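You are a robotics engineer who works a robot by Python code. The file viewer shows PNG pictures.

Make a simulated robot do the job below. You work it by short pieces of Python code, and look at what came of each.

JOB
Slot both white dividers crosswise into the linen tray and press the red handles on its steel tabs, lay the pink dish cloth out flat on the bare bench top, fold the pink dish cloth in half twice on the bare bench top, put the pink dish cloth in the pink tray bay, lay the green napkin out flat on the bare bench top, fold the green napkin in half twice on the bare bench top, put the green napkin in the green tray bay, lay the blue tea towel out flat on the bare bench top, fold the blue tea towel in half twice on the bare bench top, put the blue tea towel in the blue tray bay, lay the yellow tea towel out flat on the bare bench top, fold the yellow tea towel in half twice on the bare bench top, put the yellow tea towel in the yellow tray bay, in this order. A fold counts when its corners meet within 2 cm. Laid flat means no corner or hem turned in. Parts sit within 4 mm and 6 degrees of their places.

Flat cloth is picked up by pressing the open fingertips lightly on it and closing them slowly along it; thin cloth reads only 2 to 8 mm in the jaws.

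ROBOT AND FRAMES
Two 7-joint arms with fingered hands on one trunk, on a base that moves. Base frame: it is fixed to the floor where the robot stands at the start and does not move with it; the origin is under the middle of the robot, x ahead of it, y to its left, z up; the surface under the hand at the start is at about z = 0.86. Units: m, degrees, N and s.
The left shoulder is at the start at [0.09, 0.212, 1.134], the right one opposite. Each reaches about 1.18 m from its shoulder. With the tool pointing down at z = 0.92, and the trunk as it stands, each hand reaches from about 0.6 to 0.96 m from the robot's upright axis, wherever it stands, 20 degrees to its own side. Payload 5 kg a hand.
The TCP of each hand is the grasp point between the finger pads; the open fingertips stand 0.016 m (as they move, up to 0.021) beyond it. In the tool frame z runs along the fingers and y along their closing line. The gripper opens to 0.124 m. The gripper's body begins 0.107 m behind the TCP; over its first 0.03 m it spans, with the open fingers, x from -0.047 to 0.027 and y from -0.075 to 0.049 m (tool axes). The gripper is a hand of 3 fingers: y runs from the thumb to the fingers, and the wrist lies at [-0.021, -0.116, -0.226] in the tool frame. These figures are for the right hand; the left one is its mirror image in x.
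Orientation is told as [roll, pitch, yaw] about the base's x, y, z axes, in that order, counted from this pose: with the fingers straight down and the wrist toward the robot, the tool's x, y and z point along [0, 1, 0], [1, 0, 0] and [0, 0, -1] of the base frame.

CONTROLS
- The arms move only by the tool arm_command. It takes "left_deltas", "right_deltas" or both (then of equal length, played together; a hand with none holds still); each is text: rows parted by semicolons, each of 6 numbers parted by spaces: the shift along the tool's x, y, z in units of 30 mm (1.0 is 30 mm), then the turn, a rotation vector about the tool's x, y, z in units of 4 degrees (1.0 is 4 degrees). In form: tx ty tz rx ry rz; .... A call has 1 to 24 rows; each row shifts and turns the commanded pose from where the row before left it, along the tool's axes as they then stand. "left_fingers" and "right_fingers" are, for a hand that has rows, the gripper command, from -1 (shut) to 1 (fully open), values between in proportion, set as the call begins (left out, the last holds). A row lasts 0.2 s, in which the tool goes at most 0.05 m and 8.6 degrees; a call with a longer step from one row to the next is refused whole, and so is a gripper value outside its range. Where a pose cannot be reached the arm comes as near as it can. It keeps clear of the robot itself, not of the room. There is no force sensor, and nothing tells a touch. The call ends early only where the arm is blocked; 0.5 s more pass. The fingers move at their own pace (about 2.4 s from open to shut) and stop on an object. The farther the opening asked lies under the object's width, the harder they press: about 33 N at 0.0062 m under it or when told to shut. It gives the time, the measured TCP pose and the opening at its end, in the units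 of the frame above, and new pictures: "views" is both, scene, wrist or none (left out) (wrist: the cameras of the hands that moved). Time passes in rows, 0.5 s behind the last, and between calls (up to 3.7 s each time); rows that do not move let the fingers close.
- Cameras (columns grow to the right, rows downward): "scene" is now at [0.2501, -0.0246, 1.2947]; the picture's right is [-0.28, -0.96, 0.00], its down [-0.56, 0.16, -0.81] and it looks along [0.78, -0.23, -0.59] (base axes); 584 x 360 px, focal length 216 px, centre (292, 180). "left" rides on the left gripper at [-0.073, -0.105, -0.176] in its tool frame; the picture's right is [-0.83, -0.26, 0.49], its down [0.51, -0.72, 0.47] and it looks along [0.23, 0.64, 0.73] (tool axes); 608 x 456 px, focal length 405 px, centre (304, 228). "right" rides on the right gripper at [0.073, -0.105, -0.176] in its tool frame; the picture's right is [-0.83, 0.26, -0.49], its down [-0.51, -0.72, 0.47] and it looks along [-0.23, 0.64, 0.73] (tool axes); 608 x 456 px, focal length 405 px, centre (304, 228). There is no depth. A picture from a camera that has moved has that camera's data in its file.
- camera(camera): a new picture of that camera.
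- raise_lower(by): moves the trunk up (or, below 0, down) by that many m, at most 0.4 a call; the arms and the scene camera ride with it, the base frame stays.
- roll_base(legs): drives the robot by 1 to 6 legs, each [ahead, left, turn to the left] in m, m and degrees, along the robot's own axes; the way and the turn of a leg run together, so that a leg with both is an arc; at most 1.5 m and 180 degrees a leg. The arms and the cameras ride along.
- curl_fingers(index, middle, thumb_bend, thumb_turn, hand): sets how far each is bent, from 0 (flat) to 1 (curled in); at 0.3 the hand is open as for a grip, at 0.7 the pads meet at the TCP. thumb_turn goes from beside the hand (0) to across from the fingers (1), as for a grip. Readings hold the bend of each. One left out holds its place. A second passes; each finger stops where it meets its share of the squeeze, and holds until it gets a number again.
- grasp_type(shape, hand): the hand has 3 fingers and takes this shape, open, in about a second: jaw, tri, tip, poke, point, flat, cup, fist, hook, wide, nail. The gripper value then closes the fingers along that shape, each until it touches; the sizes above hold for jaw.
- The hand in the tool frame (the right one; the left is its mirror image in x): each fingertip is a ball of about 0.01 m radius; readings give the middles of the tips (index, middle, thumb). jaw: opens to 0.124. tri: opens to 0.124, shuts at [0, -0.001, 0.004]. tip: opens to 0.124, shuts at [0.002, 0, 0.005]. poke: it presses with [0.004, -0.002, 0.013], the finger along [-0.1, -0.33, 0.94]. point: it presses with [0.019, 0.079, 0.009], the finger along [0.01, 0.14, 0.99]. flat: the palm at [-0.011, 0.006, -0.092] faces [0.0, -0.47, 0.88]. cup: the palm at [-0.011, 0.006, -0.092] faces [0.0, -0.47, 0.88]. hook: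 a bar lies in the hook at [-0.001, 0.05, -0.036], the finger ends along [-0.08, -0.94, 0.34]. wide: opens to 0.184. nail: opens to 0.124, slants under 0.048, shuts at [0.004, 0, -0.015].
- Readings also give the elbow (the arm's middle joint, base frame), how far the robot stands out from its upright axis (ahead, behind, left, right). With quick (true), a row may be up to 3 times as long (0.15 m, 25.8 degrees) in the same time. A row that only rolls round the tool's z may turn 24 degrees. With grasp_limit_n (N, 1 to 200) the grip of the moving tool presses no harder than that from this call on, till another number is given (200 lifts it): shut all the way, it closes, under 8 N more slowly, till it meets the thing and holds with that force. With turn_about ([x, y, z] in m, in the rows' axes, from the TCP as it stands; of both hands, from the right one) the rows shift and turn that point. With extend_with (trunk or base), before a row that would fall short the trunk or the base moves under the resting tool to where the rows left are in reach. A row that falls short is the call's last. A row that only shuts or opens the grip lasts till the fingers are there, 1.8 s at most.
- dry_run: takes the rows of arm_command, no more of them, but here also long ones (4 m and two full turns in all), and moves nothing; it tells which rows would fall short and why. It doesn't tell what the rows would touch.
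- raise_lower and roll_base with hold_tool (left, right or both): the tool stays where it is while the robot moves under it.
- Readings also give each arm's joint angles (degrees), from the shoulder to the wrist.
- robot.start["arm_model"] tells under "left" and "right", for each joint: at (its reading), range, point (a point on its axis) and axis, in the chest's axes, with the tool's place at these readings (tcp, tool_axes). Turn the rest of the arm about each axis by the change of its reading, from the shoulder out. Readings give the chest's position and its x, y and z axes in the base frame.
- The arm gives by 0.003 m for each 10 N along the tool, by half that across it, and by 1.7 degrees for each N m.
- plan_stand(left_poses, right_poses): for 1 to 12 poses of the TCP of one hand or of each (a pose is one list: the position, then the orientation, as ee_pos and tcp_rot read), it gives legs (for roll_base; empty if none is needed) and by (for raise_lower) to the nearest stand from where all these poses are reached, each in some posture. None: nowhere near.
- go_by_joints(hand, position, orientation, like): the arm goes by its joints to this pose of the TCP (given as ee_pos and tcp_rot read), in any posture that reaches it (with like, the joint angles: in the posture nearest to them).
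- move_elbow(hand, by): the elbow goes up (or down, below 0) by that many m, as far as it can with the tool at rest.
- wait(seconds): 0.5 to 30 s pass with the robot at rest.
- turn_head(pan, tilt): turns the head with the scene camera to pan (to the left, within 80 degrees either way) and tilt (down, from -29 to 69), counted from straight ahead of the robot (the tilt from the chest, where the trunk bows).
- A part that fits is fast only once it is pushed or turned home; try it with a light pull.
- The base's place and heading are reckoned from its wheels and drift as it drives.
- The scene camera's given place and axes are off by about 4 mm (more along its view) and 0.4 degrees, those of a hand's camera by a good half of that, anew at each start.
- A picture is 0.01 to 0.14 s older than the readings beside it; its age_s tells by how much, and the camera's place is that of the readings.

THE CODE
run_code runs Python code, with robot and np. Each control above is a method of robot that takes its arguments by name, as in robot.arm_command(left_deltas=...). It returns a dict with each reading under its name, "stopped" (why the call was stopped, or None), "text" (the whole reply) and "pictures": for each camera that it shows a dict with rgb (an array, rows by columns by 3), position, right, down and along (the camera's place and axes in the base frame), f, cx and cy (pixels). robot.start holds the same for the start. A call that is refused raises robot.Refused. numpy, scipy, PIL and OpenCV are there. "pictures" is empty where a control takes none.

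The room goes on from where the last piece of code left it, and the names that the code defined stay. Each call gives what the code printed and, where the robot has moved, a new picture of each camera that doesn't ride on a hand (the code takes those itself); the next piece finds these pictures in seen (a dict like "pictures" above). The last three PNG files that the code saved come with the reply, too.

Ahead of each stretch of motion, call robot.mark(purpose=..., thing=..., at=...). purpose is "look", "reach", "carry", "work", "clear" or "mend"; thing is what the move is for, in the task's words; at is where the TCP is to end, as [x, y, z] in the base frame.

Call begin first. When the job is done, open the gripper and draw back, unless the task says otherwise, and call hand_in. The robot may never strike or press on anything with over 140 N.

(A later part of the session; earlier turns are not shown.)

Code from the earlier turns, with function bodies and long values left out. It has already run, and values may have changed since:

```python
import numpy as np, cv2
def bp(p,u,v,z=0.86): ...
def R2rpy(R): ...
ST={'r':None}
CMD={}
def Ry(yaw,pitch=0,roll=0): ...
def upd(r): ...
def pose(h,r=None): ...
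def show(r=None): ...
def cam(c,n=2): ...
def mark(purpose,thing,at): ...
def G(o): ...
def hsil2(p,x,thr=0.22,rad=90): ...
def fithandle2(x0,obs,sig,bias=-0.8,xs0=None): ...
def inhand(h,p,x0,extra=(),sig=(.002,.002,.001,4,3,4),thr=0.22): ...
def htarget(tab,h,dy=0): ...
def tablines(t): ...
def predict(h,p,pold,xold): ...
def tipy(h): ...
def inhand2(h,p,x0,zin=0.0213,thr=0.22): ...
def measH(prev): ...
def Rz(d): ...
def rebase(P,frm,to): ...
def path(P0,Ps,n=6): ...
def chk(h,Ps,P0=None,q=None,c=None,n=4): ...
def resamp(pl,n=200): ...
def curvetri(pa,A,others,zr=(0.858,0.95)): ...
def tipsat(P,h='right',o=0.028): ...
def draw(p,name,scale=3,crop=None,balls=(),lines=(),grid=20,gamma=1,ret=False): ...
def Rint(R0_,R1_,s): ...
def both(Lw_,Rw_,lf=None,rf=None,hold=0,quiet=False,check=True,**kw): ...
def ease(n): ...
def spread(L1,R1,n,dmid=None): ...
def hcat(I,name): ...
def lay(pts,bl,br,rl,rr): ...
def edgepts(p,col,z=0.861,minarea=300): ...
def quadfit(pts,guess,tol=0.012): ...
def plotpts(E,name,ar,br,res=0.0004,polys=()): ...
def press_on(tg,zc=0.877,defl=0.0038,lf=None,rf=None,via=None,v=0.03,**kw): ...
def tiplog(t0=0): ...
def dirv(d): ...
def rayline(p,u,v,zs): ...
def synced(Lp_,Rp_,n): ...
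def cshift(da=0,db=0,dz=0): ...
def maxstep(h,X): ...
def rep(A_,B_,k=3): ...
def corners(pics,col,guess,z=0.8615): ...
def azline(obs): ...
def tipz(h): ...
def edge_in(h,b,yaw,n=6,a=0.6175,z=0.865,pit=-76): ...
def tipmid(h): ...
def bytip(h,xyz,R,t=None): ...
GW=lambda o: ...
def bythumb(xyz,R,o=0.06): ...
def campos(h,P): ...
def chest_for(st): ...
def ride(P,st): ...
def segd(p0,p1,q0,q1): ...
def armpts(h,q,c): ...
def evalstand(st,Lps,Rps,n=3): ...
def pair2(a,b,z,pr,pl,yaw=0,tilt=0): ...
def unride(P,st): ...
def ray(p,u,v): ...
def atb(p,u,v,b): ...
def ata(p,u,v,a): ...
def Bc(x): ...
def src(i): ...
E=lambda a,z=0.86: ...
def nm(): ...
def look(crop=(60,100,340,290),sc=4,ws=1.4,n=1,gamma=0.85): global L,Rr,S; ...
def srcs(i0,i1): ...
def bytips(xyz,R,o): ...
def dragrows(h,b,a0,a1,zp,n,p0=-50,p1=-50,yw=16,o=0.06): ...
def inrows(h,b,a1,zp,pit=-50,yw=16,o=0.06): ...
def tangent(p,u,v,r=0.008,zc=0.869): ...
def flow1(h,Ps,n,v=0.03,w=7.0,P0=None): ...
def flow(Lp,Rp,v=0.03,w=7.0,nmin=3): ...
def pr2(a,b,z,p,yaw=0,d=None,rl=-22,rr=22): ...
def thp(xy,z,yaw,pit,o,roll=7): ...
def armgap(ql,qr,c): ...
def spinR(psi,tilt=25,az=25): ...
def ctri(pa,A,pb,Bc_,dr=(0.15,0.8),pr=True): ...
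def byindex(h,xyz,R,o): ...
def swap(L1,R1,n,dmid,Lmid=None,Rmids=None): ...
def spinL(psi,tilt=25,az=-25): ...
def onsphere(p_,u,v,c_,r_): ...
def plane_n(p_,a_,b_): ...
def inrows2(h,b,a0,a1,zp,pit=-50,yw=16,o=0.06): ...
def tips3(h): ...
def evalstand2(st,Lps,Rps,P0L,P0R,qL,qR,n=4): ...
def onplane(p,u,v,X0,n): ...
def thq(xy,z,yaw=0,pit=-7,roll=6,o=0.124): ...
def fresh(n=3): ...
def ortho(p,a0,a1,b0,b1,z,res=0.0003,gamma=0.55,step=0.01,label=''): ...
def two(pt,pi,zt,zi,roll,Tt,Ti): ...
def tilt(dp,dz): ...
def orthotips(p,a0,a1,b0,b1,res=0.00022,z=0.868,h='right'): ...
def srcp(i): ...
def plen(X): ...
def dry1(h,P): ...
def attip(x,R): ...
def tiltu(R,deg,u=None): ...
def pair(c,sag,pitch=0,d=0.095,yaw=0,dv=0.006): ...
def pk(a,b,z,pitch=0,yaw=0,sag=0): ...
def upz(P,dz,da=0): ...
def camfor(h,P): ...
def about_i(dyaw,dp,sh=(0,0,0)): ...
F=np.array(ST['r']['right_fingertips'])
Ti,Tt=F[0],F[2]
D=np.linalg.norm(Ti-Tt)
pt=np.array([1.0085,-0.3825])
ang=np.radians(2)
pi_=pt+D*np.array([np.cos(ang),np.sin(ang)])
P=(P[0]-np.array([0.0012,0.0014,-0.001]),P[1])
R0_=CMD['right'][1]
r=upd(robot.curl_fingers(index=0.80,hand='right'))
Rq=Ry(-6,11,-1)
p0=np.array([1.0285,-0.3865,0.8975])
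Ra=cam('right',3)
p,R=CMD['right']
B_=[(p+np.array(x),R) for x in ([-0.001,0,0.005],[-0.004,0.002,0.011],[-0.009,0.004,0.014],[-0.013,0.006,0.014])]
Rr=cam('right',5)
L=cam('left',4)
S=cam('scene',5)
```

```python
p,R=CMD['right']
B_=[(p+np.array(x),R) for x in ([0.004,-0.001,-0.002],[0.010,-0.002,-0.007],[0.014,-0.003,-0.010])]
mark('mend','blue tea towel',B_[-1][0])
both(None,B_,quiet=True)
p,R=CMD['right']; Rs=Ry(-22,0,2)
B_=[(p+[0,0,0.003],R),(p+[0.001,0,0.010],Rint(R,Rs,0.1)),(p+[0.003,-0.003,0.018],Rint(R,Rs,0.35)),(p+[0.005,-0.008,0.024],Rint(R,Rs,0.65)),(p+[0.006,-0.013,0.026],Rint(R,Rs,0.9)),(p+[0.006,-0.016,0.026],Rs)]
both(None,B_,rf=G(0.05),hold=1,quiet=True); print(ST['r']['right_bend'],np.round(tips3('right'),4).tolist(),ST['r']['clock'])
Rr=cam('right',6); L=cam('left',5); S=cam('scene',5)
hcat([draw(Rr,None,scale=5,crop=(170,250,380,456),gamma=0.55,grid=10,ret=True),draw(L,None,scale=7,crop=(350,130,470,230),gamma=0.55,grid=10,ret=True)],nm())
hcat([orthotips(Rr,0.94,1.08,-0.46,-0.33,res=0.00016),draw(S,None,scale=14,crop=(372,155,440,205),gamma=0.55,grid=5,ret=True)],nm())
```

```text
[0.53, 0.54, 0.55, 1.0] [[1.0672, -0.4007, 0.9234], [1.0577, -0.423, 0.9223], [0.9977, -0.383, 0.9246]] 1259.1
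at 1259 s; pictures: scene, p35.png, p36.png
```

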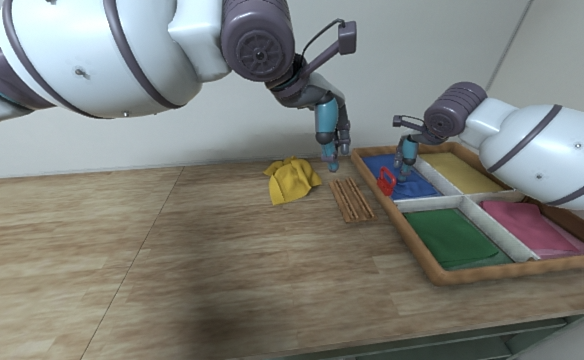

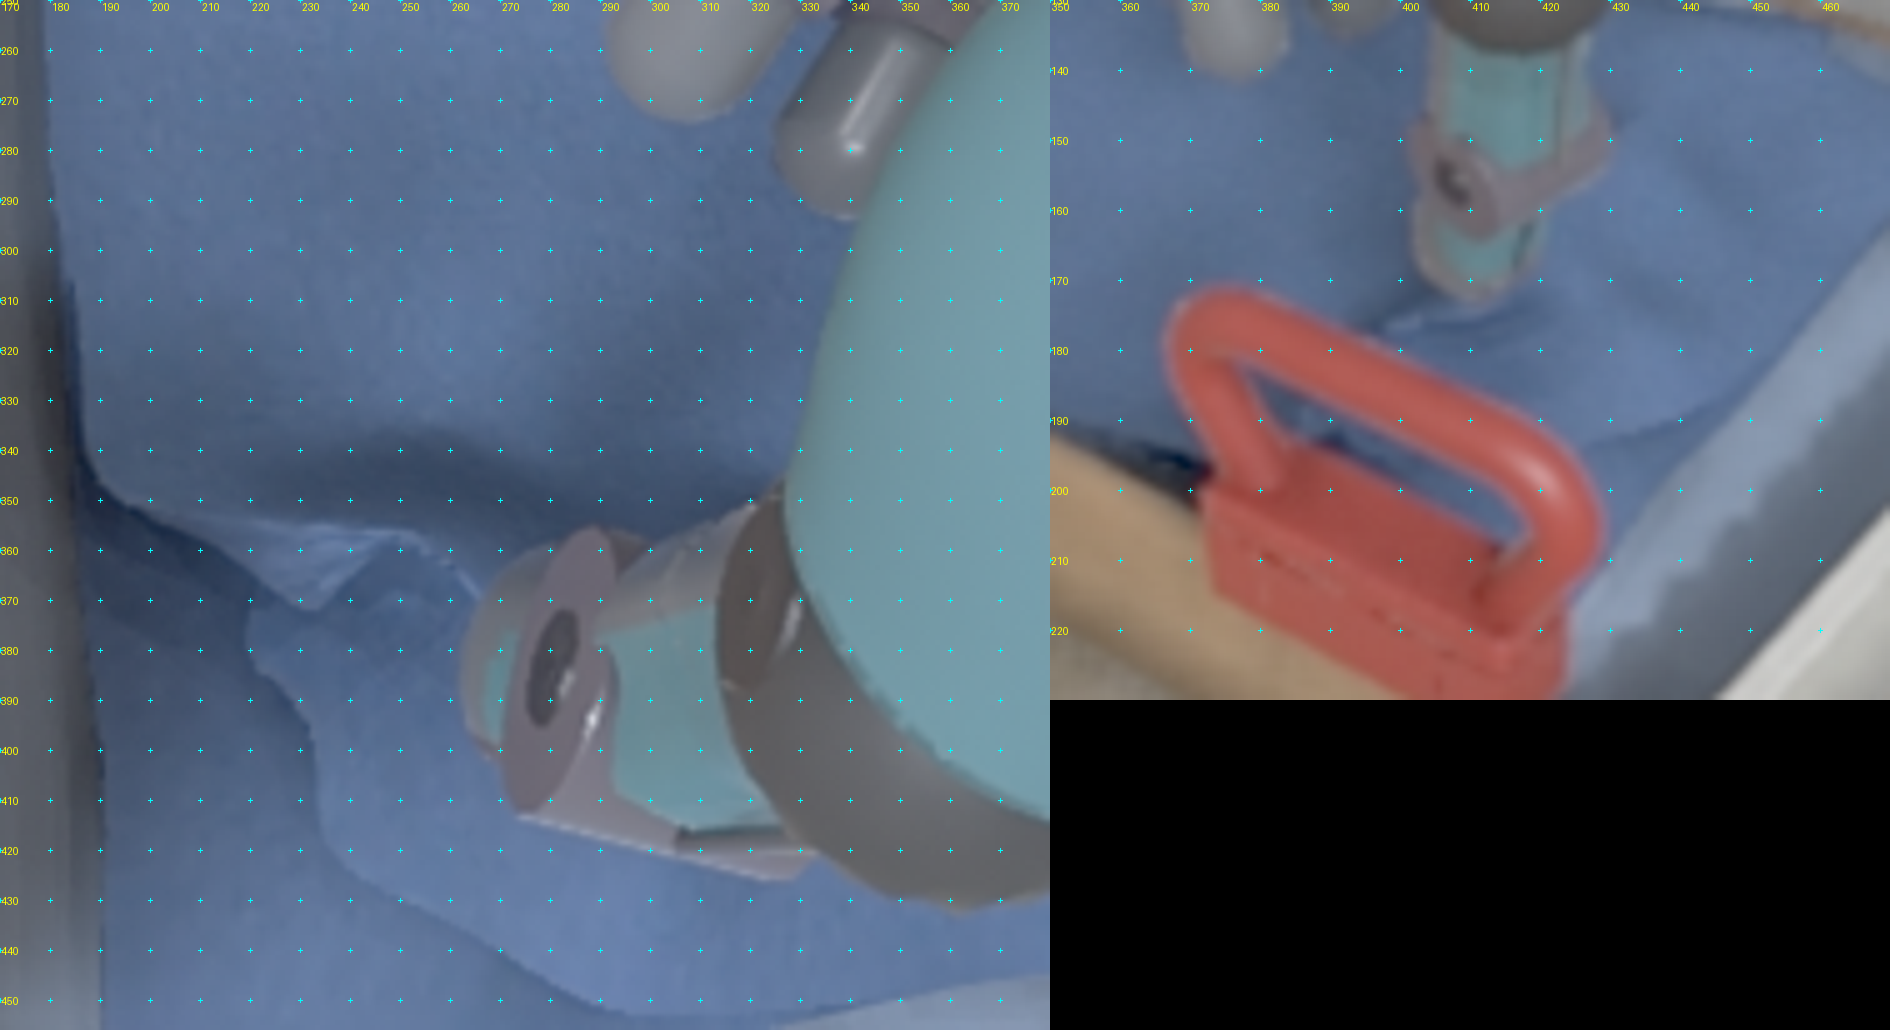

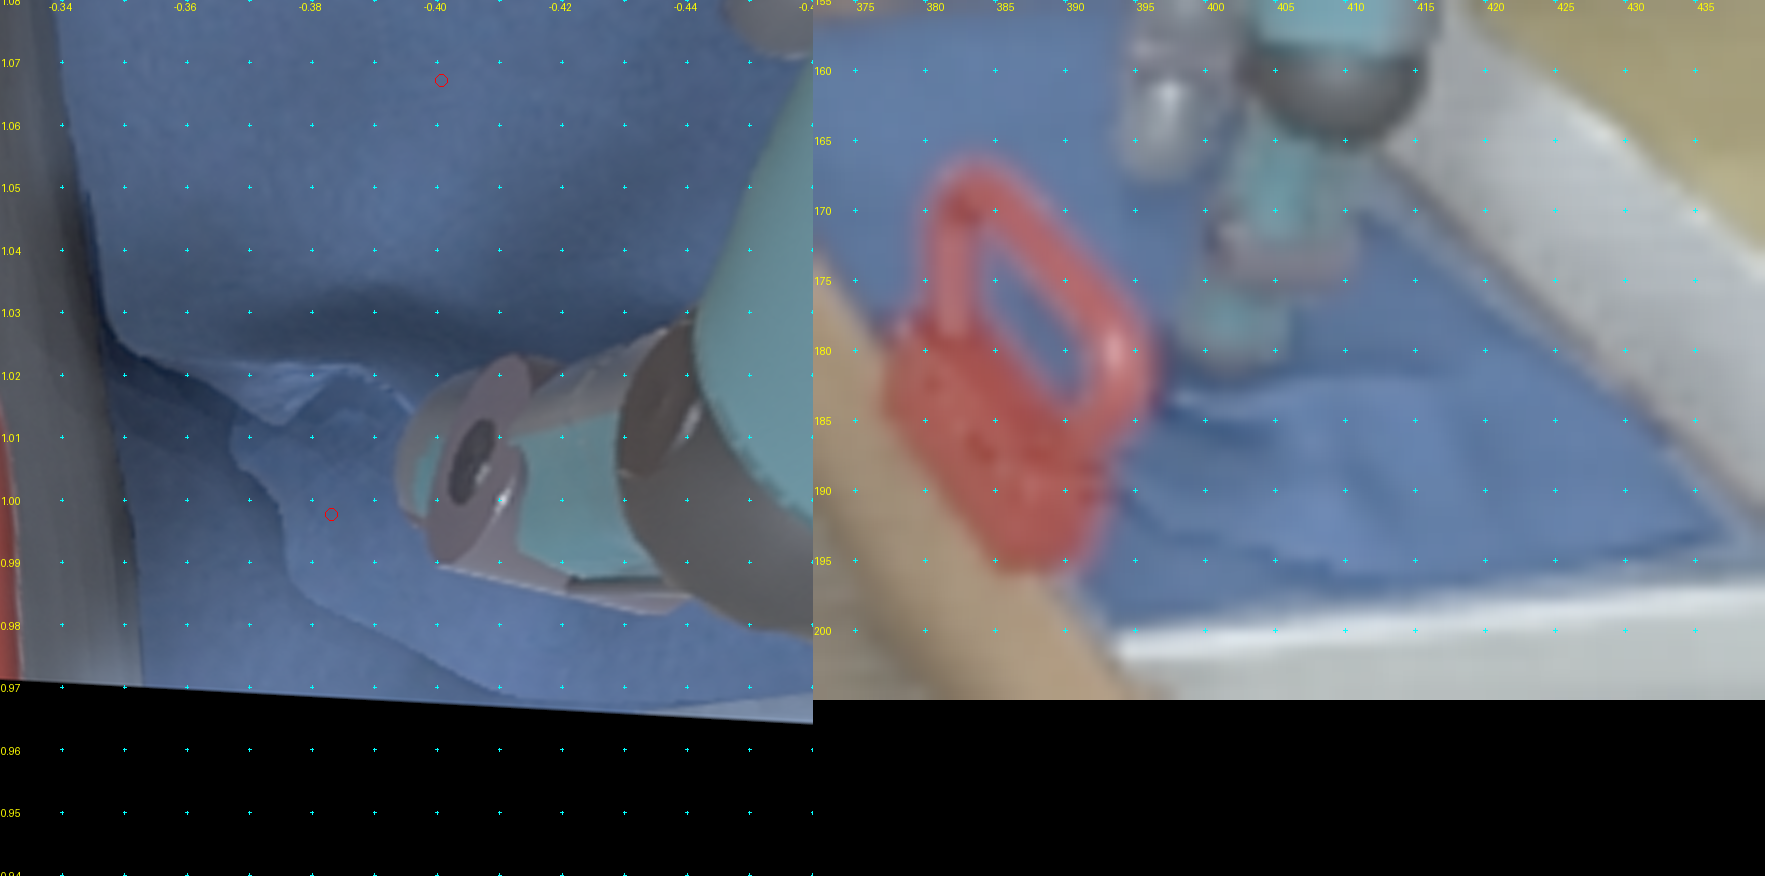

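```python
r=upd(robot.curl_fingers(index=0.41,middle=0.42,thumb_bend=0.67,hand='right')); F=np.array(r['right_fingertips']); print(F)
Tt=F[2]; Tf=(F[0]+F[1])/2; D=np.linalg.norm(Tf-Tt)
pt=np.array([0.9965,-0.3835]); ang=np.radians(-24); pf=pt+D*np.array([np.cos(ang),np.sin(ang)])
P=two(pt,pf,0.8800,0.8800,-1,Tt,Tf); P=(P[0]-np.array([0.001,0.0015,0]),P[1]); print(np.round(P[0],4),np.round(R2rpy(P[1]),1),pf)
mark('mend','blue tea towel',P[0])
R0_=CMD['right'][1]
B_=[(P[0]+[0.008,-0.004,0.036],Rint(R0_,P[1],0.4)),(P[0]+[0,0,0.026],Rint(R0_,P[1],0.8)),(P[0]+[-0.002,0.001,0.014],P[1]),(P[0]+[-0.001,0,0.005],P[1]),P,P]
both(None,B_,quiet=True); print(np.round(tips3('right'),4).tolist(),np.round((pose('right')[0]-CMD['right'][0])*1000,1))
Ra=cam('right',3)
r=upd(robot.curl_fingers(thumb_bend=0.46,hand='right')); print(r['right_bend'],np.round(tips3('right'),4).tolist(),np.round((pose('right')[0]-CMD['right'][0])*1000,1))
Rr=cam('right',5); L=cam('left',4); S=cam('scene',5)
hcat([draw(Ra,None,scale=4,crop=(190,230,380,456),gamma=0.55,grid=20,ret=True),draw(Rr,None,scale=4,crop=(190,230,380,456),gamma=0.55,grid=20,ret=True)],nm())
hcat([orthotips(Rr,0.94,1.08,-0.46,-0.33,res=0.00016),draw(S,None,scale=14,crop=(372,155,440,205),gamma=0.55,grid=5,ret=True)],nm())
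```

```text
[[ 0.0091  0.0548  0.0058]
 [-0.0154  0.0516  0.0054]
 [ 0.0026 -0.0152  0.003 ]]
[ 1.0089 -0.3924  0.8836] [ -1.   -2.1 -19.2] [ 1.0593 -0.4114]
[[1.0632, -0.401, 0.8811], [1.0532, -0.4245, 0.8818], [0.9962, -0.3851, 0.8816]] [-0.6  1.   1.4]
[0.41, 0.42, 0.51, 1.0] [[1.0631, -0.3997, 0.882], [1.053, -0.4232, 0.8827], [0.9785, -0.3794, 0.8813]] [-0.6  2.4  2.3]
at 1264 s; pictures: scene, p37.png, p38.png
```

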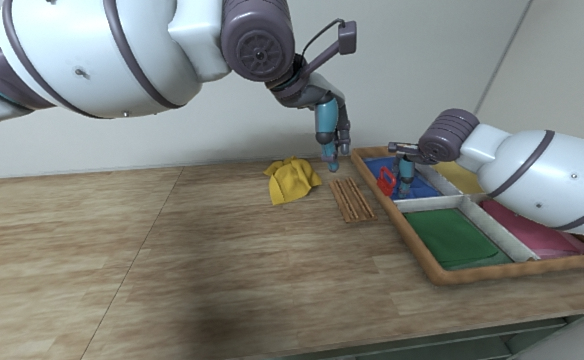

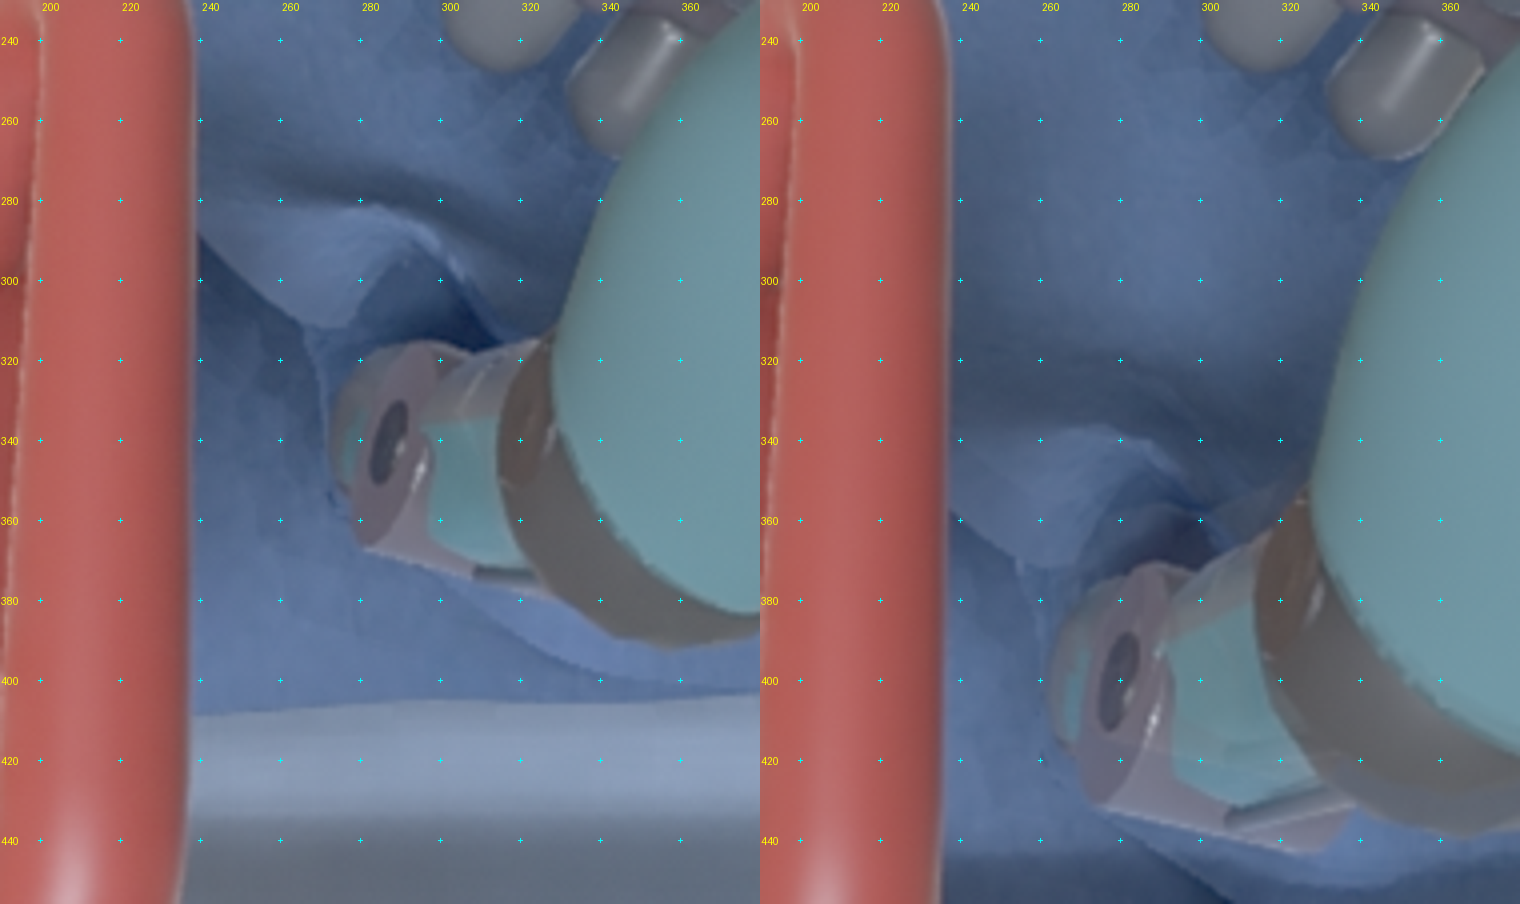

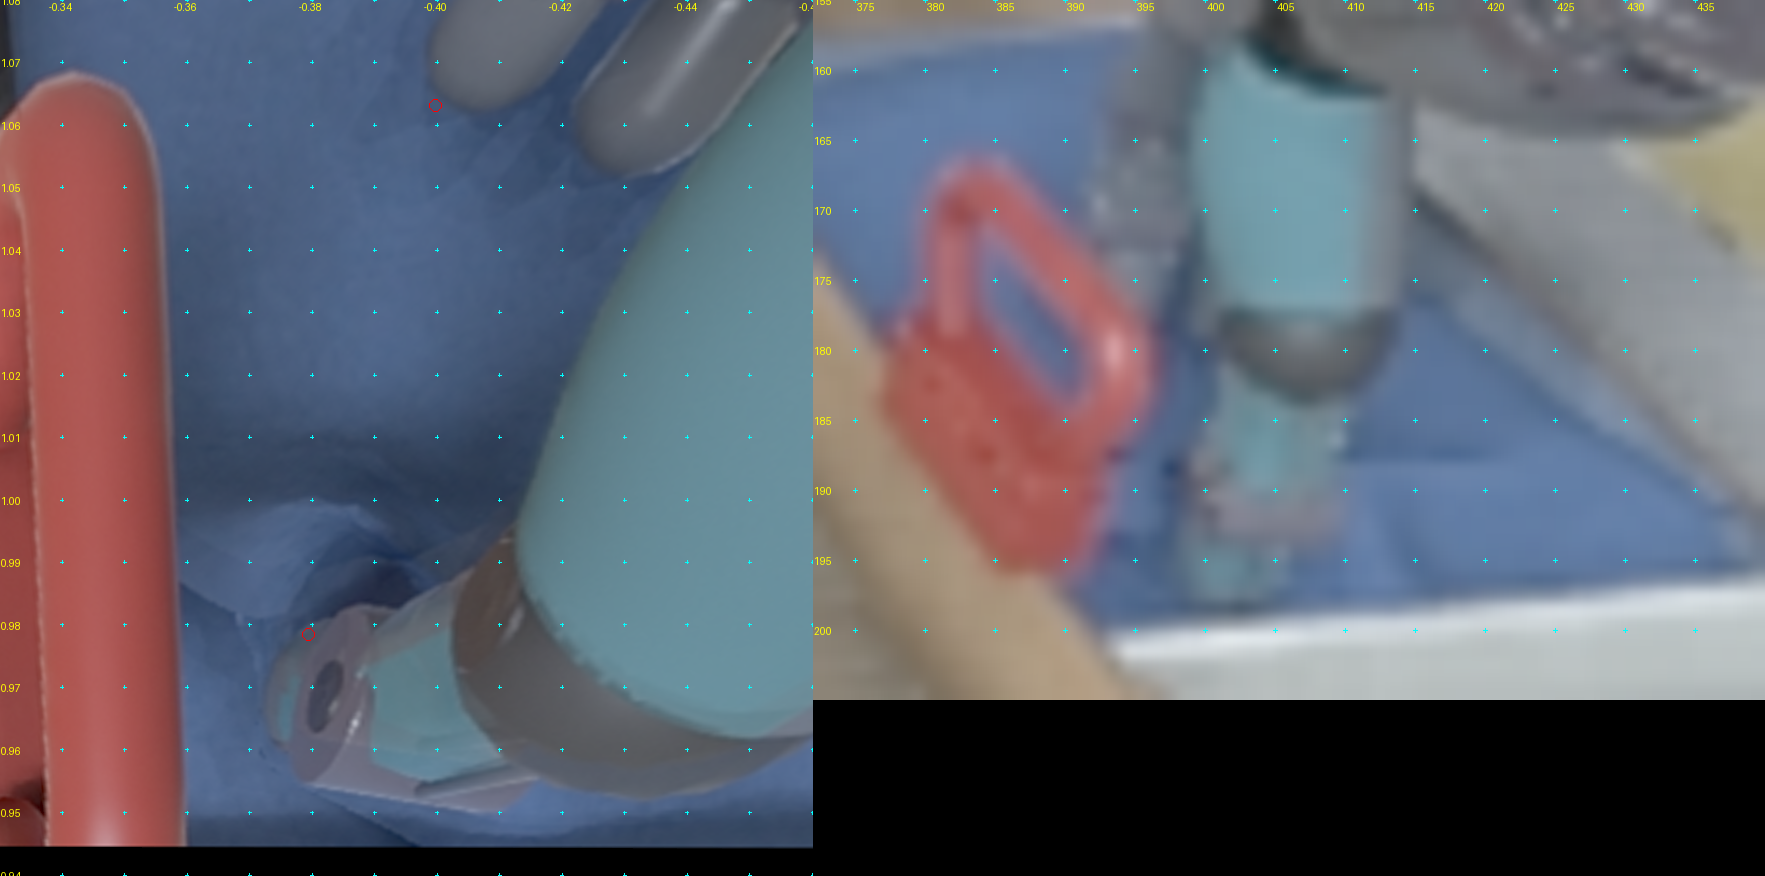

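```python
r=upd(robot.wait(seconds=0.5)) if False else None
p,R=CMD['right']; e=R2rpy(R); Tt=np.array([0.002,-0.047,0.0035]); th=p+R@Tt
def about_t(dp,sh):
    R2=Ry(e[2],e[1]+dp,e[0]-0.8); return (th+np.array(sh)-R2@Tt,R2)
bk=np.array([0.024,-0.008,0])
B_=[about_t(0.9,[0,0,0]),about_t(1.6,bk*0.08),about_t(1.6,bk*0.3),about_t(1.6,bk*0.6),about_t(1.6,bk*0.88),about_t(1.6,bk)]
mark('mend','blue tea towel',B_[-1][0])
both(None,B_,quiet=True); r=ST['r']; print(r['right_bend'],r['right_fingertips'],np.round(tips3('right'),4).tolist(),np.round((pose('right')[0]-CMD['right'][0])*1000,1))
Rr=cam('right',5); S=cam('scene',5)
hcat([draw(Rr,None,scale=2.6,crop=(150,40,420,456),gamma=0.55,grid=20,ret=True),draw(S,None,scale=11,crop=(355,145,445,205),gamma=0.55,grid=5,ret=True)],nm())
```

```text
[0.41, 0.42, 0.45, 1.0] [[0.0091, 0.0548, 0.0058], [-0.0161, 0.0526, 0.0035], [-0.0032, -0.0504, 0.0033]] [[1.0882, -0.4071, 0.879], [1.0777, -0.4301, 0.8821], [0.9849, -0.3835, 0.8815]] [0.5 3.1 2.6]
at 1265 s; pictures: scene, p39.png
```

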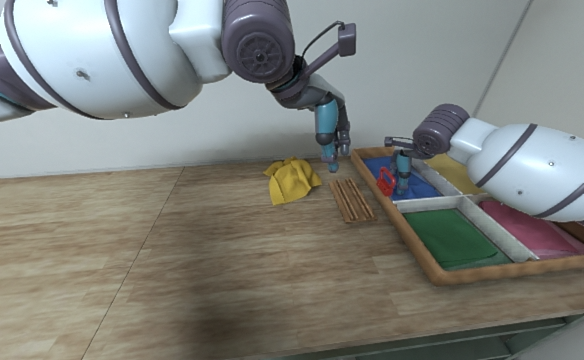

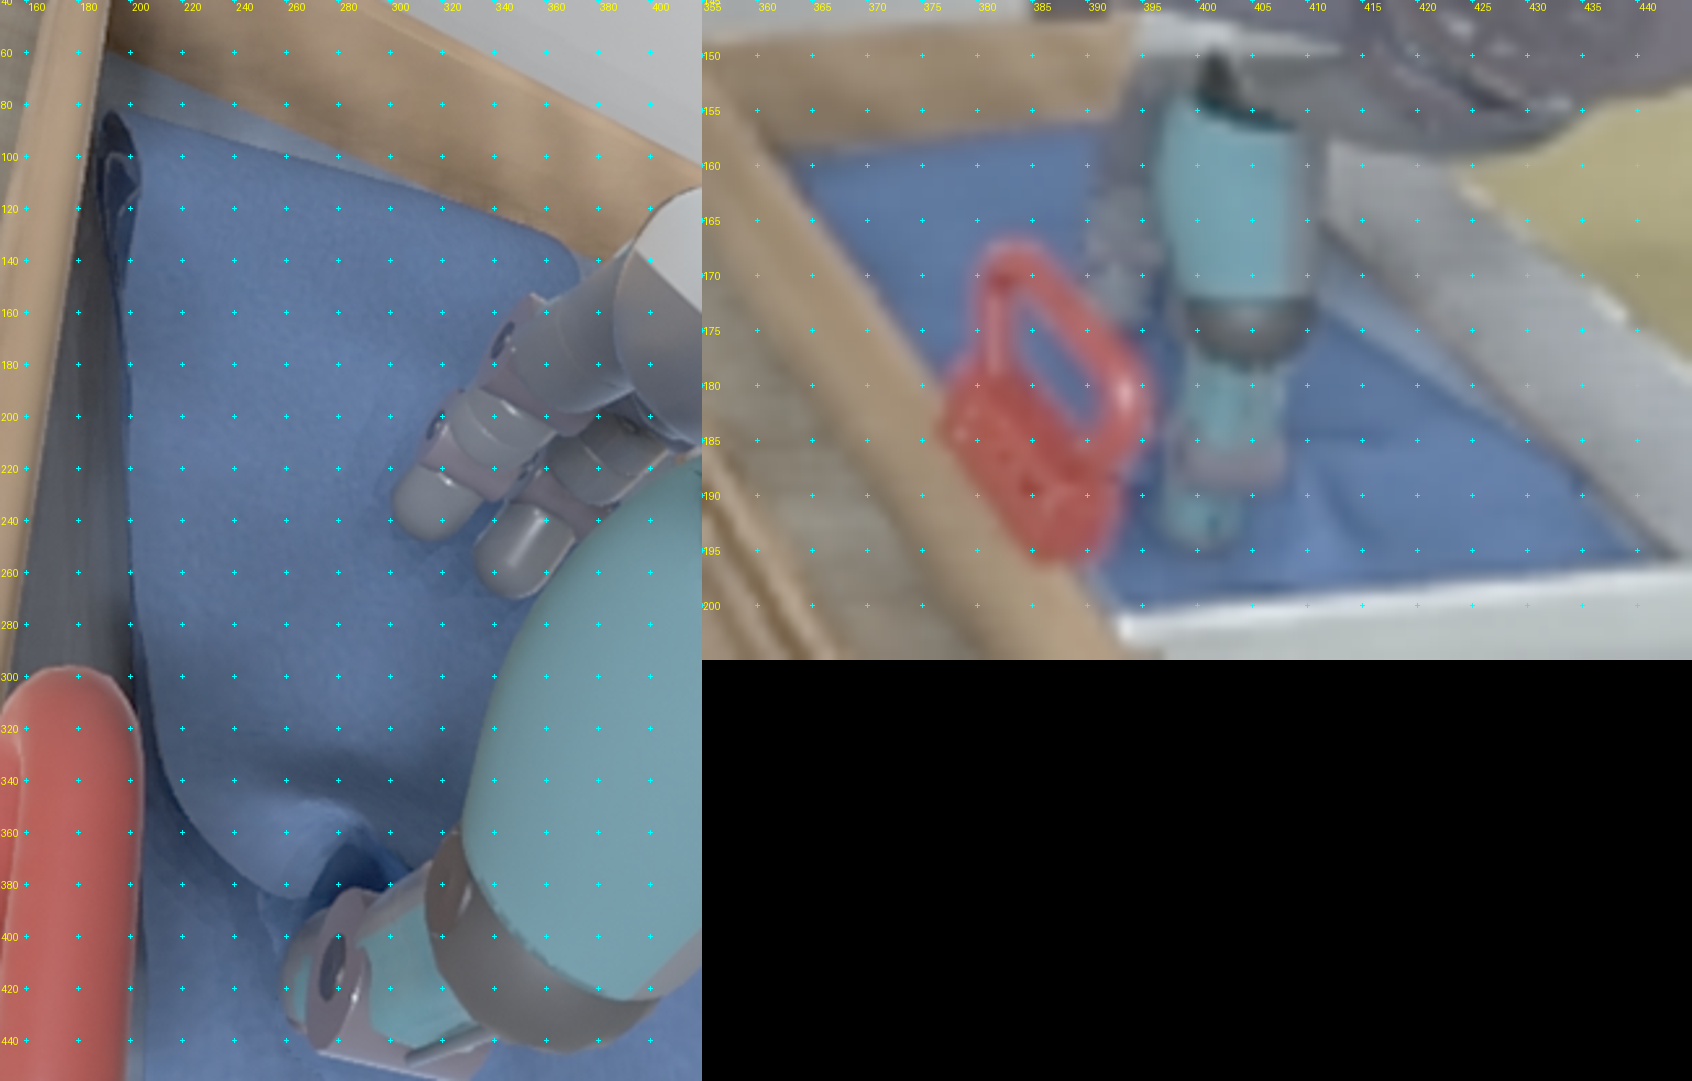

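```python
r=upd(robot.curl_fingers(thumb_bend=0.29,hand='right')); print(r['right_bend'],r['right_fingertips'],np.round(tips3('right'),4).tolist(),np.round((pose('right')[0]-CMD['right'][0])*1000,1))
r=upd(robot.wait(seconds=0.5)); print(r['right_bend'],r['right_fingertips'],np.round(tips3('right'),4).tolist(),np.round((pose('right')[0]-CMD['right'][0])*1000,1))
Rr=cam('right',5); S=cam('scene',5); L=cam('left',4)
hcat([draw(Rr,None,scale=2.6,crop=(150,40,420,456),gamma=0.55,grid=20,ret=True),draw(S,None,scale=11,crop=(355,145,445,205),gamma=0.55,grid=5,ret=True)],nm())
draw(L,nm(),scale=7,crop=(340,120,500,240),gamma=0.55,grid=10)
```

```text
[0.41, 0.42, 0.35, 1.0] [[0.0091, 0.0548, 0.0058], [-0.0163, 0.0533, 0.0051], [-0.0051, -0.057, 0.0051]] [[1.0879, -0.4085, 0.8793], [1.078, -0.4319, 0.8808], [0.9778, -0.3845, 0.8801]] [0.2 1.8 2.9]
[0.41, 0.42, 0.34, 1.0] [[0.0091, 0.0548, 0.0058], [-0.0166, 0.0539, 0.0045], [-0.0061, -0.068, 0.0022]] [[1.0878, -0.4079, 0.8776], [1.0783, -0.4317, 0.8797], [0.967, -0.3809, 0.8804]] [0.  2.5 0.8]
at 1267 s; pictures: scene, p0.png, p1.png
```

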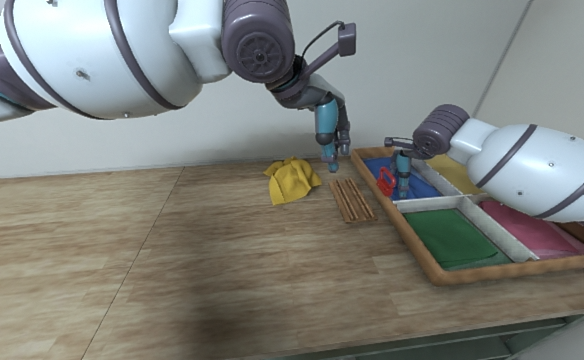

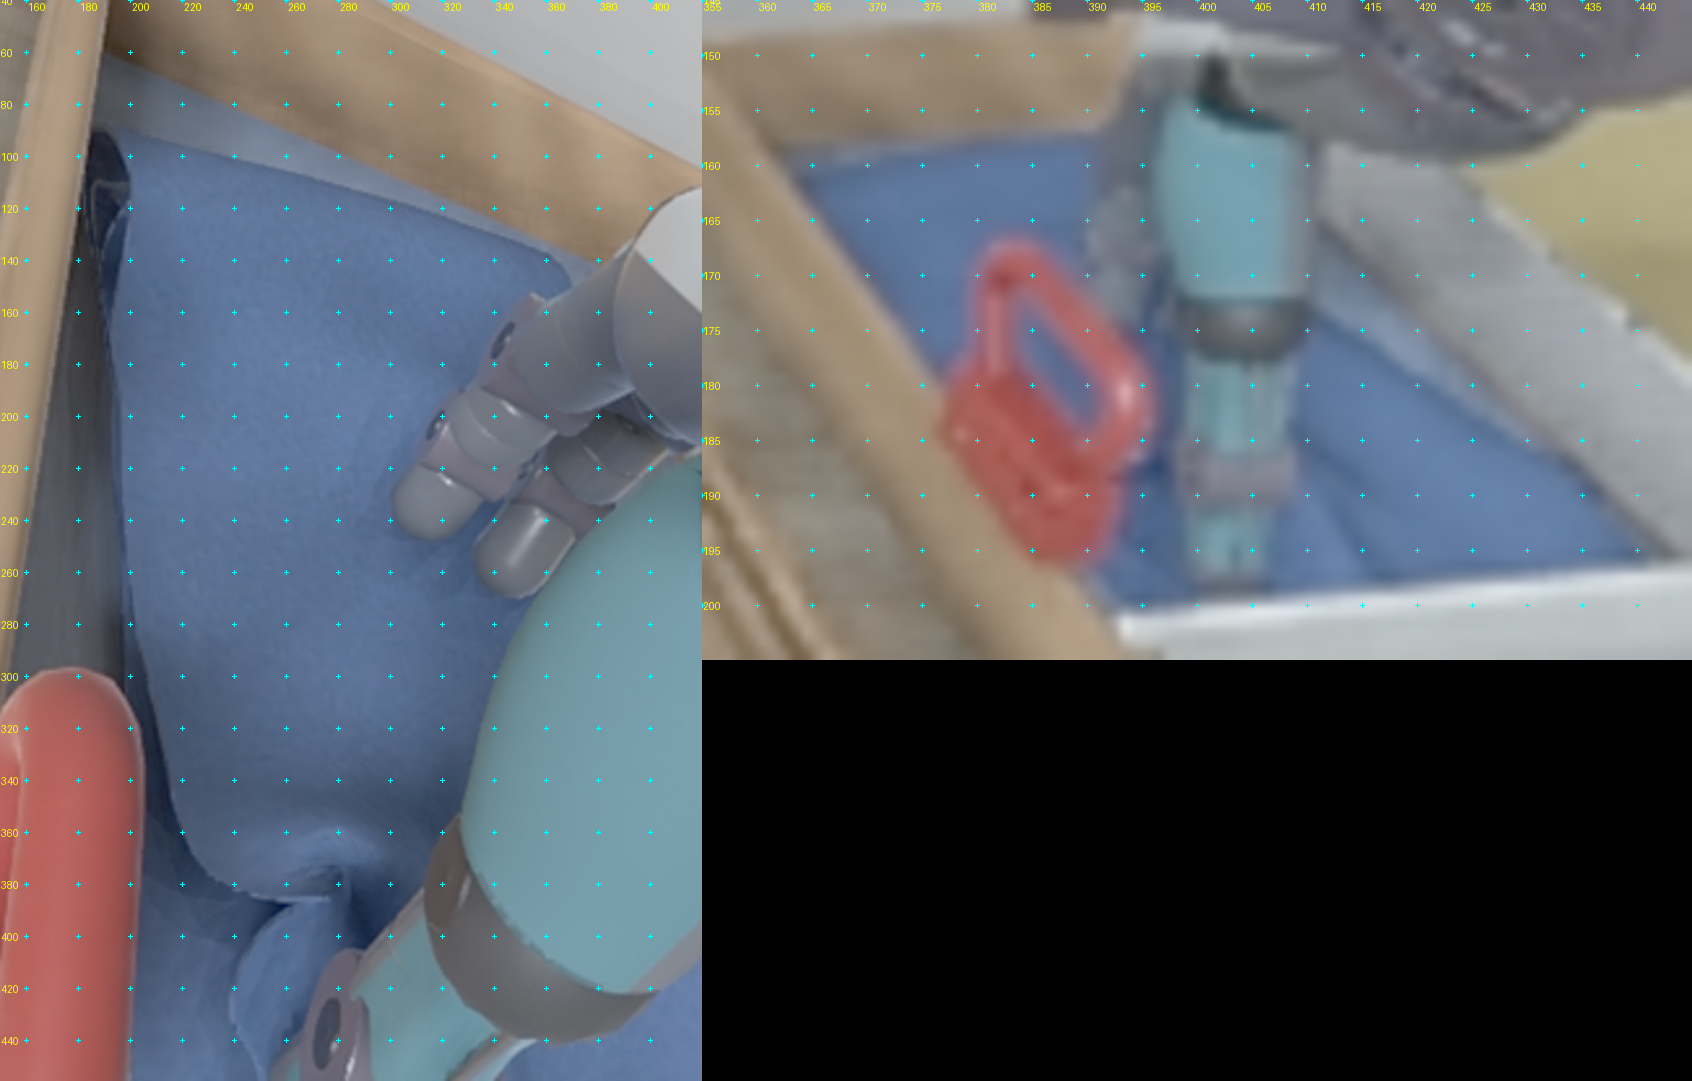

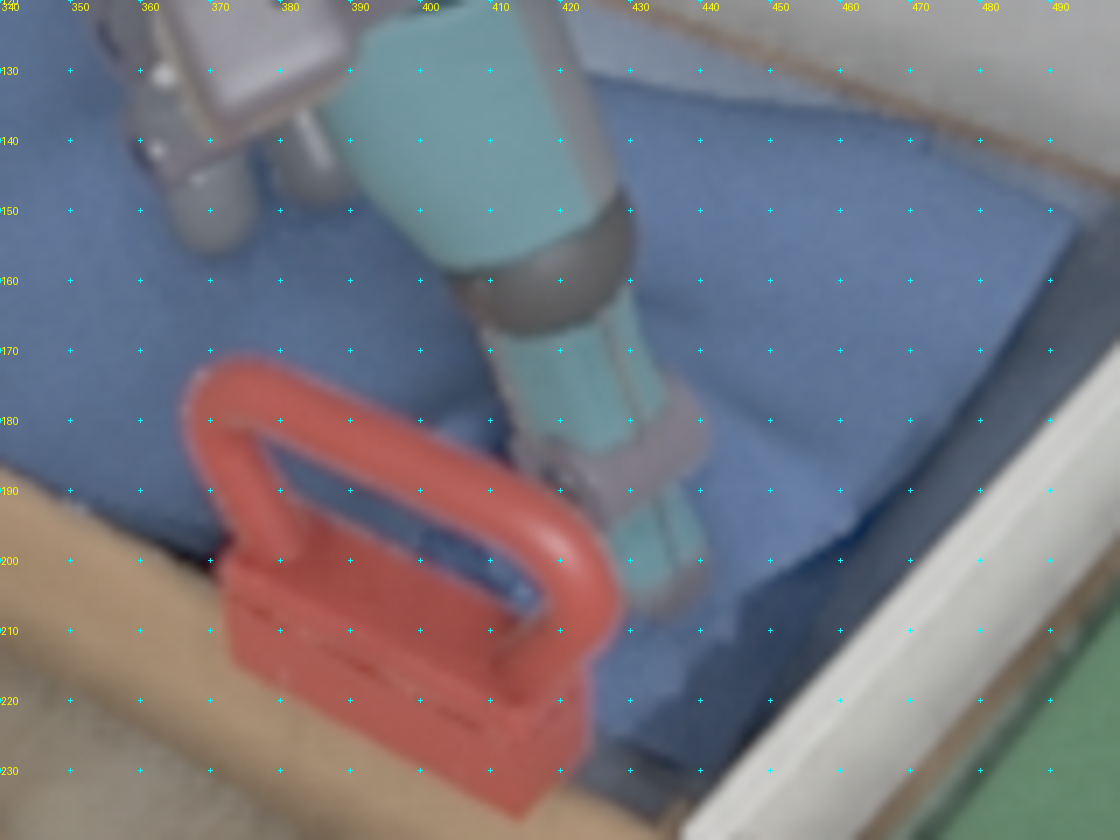

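```python
p,R=CMD['right']
Pn=(np.array([0.972,-0.412,0.945]),Ry(-6,-8,12))
B_=[(p+[0,0,0.008],R),(p+[-0.002,-0.001,0.024],R),(p+[-0.012,-0.005,0.045],Rint(R,Pn[1],0.3)),(p+[-0.032,-0.011,0.058],Rint(R,Pn[1],0.65)),(Pn[0]+[0.008,0.002,0],Rint(R,Pn[1],0.92)),Pn]
mark('mend','blue tea towel',Pn[0])
both(None,B_[:2],quiet=True); both(None,B_[2:],rf=G(0.04),hold=3,quiet=True)
Rr=cam('right',6); S=cam('scene',5); L=cam('left',4)
hcat([draw(Rr,None,scale=4,crop=(130,200,400,456),gamma=0.55,grid=20,ret=True),draw(L,None,scale=5,crop=(340,120,500,250),gamma=0.55,grid=10,ret=True)],nm())
hcat([ortho(Rr,0.91,1.06,-0.46,-0.31,0.869,res=0.00016),ortho(Rr,0.91,1.22,-0.53,-0.31,0.872,res=0.00033,step=0.02)],nm())
```

```text
at 1270 s; pictures: scene, p2.png, p3.png
```

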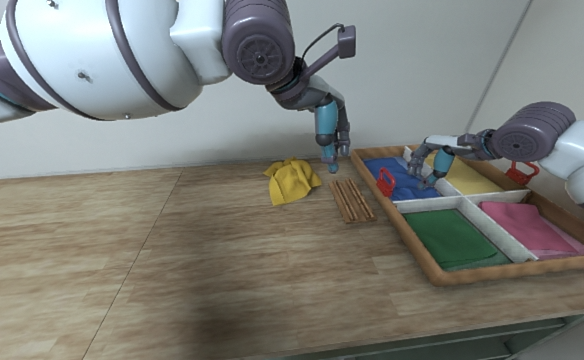

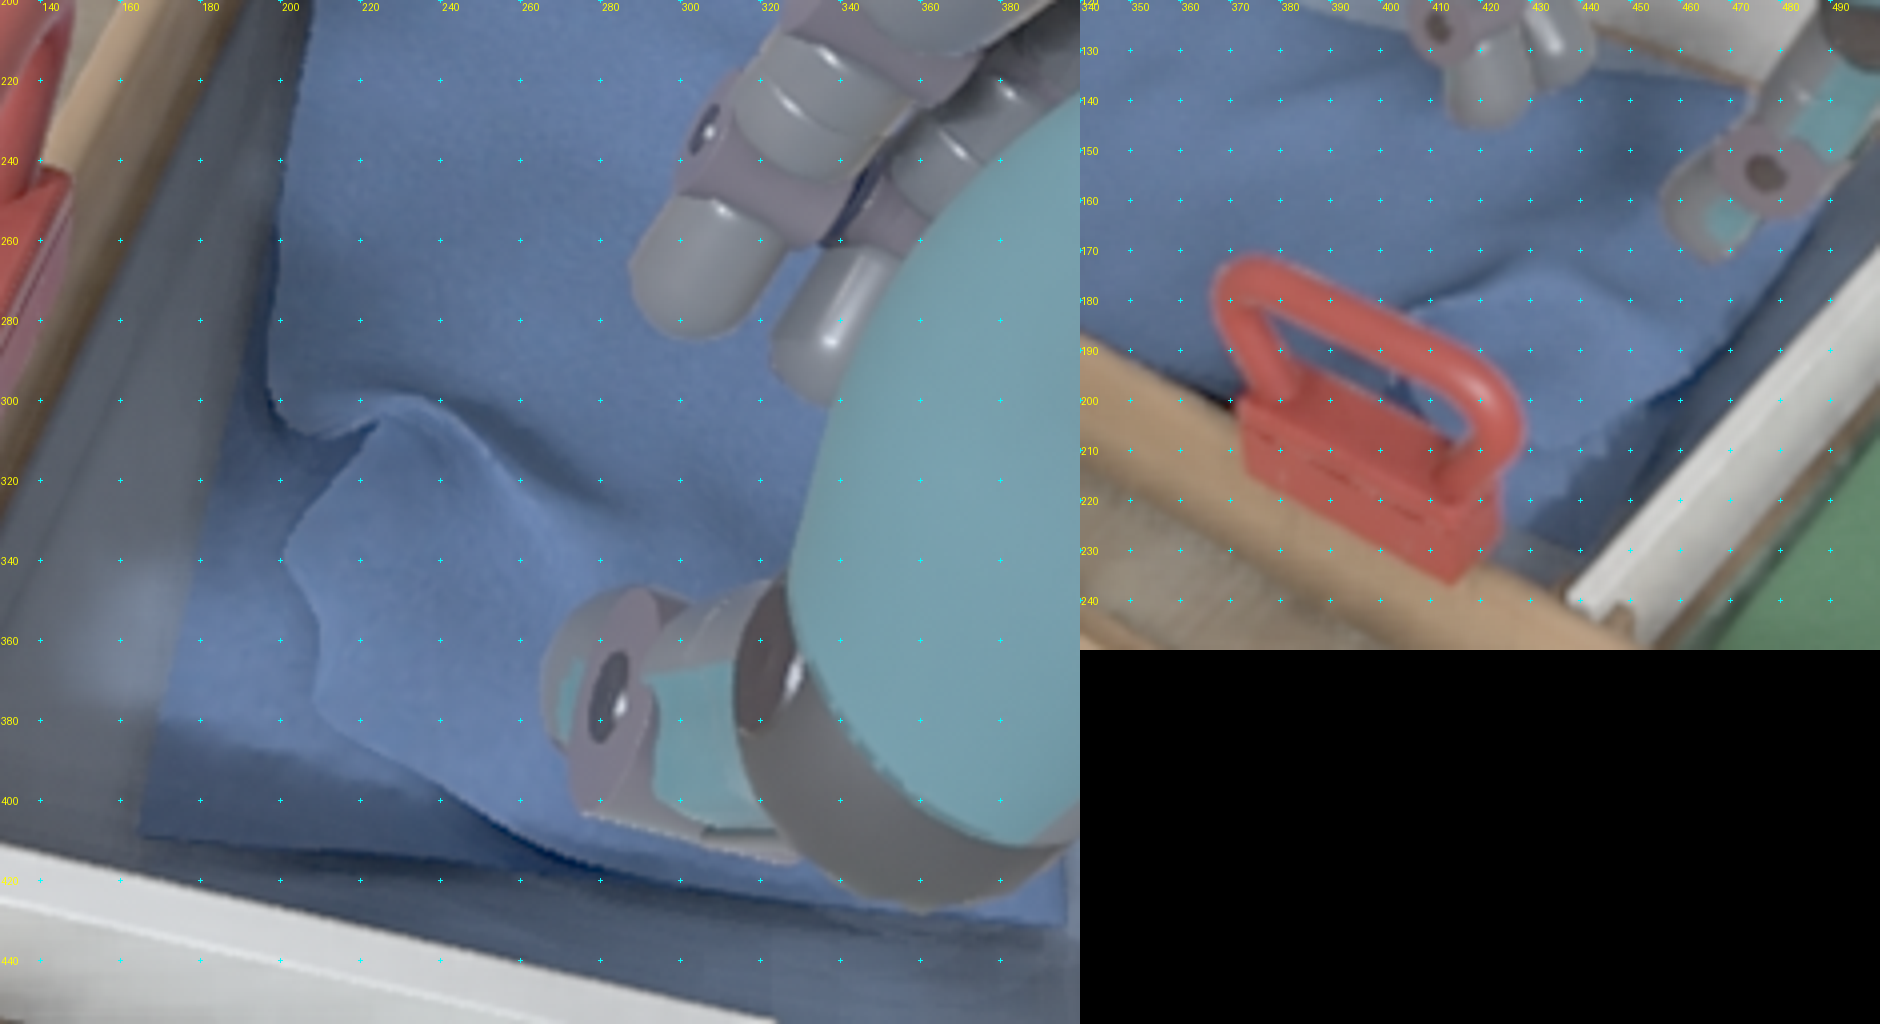

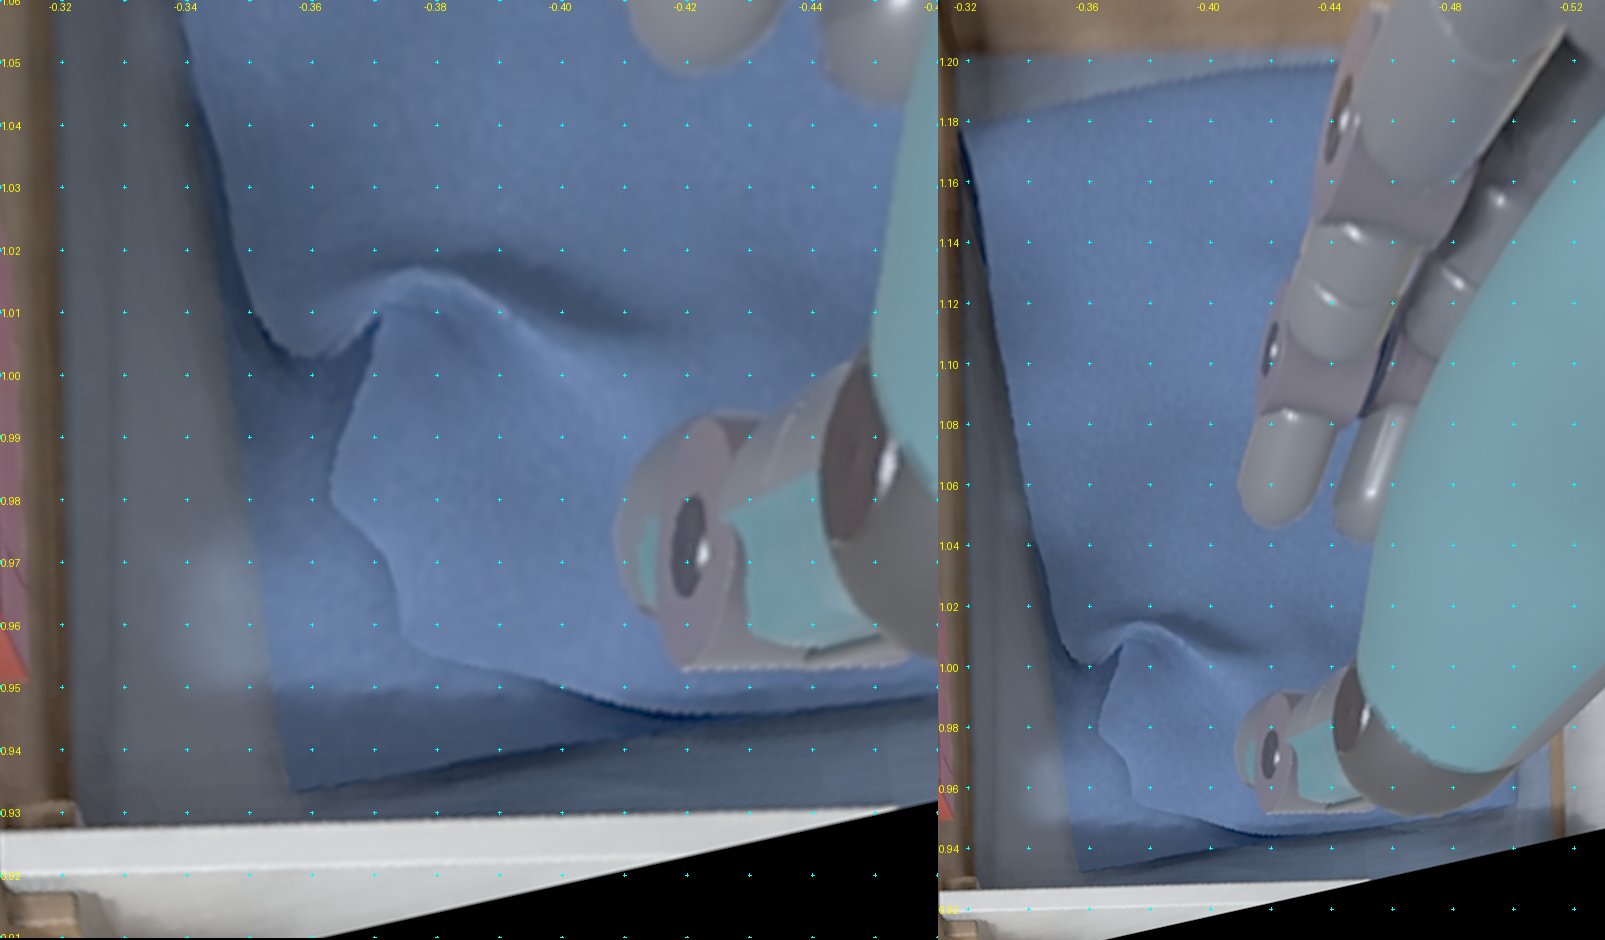

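```python
import sys, inspect
print(sys._getframe().f_code.co_filename)
show()
```

```text
code612
t 1270.1 stopped: None base [ 0.251   0.0215 -9.6   ] chest z 1.1505
  left [ 0.872  -0.1333  1.0834] [-18.1   0.2 -27.9] open 0.041 elb [0.79 0.44 1.23] q [137  41 -84 122  78 -67  74] err [-3.   1.7 -1.6]
  right [ 0.9705 -0.411   0.9437] [11.9 -7.6 -6.1] open 0.0414 elb [ 0.43 -0.66  1.07] q [ 98  67 -59 111  64 -59  44] err [-1.5  1.  -1.3]
at 1270 s; pictures: none, as the robot has not moved
```

```python
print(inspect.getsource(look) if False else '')
look(crop=(150,60,480,300),sc=3,ws=1.6,n=2,gamma=0.75)
```

```text
at 1270 s; pictures: p4.png, p5.png
```

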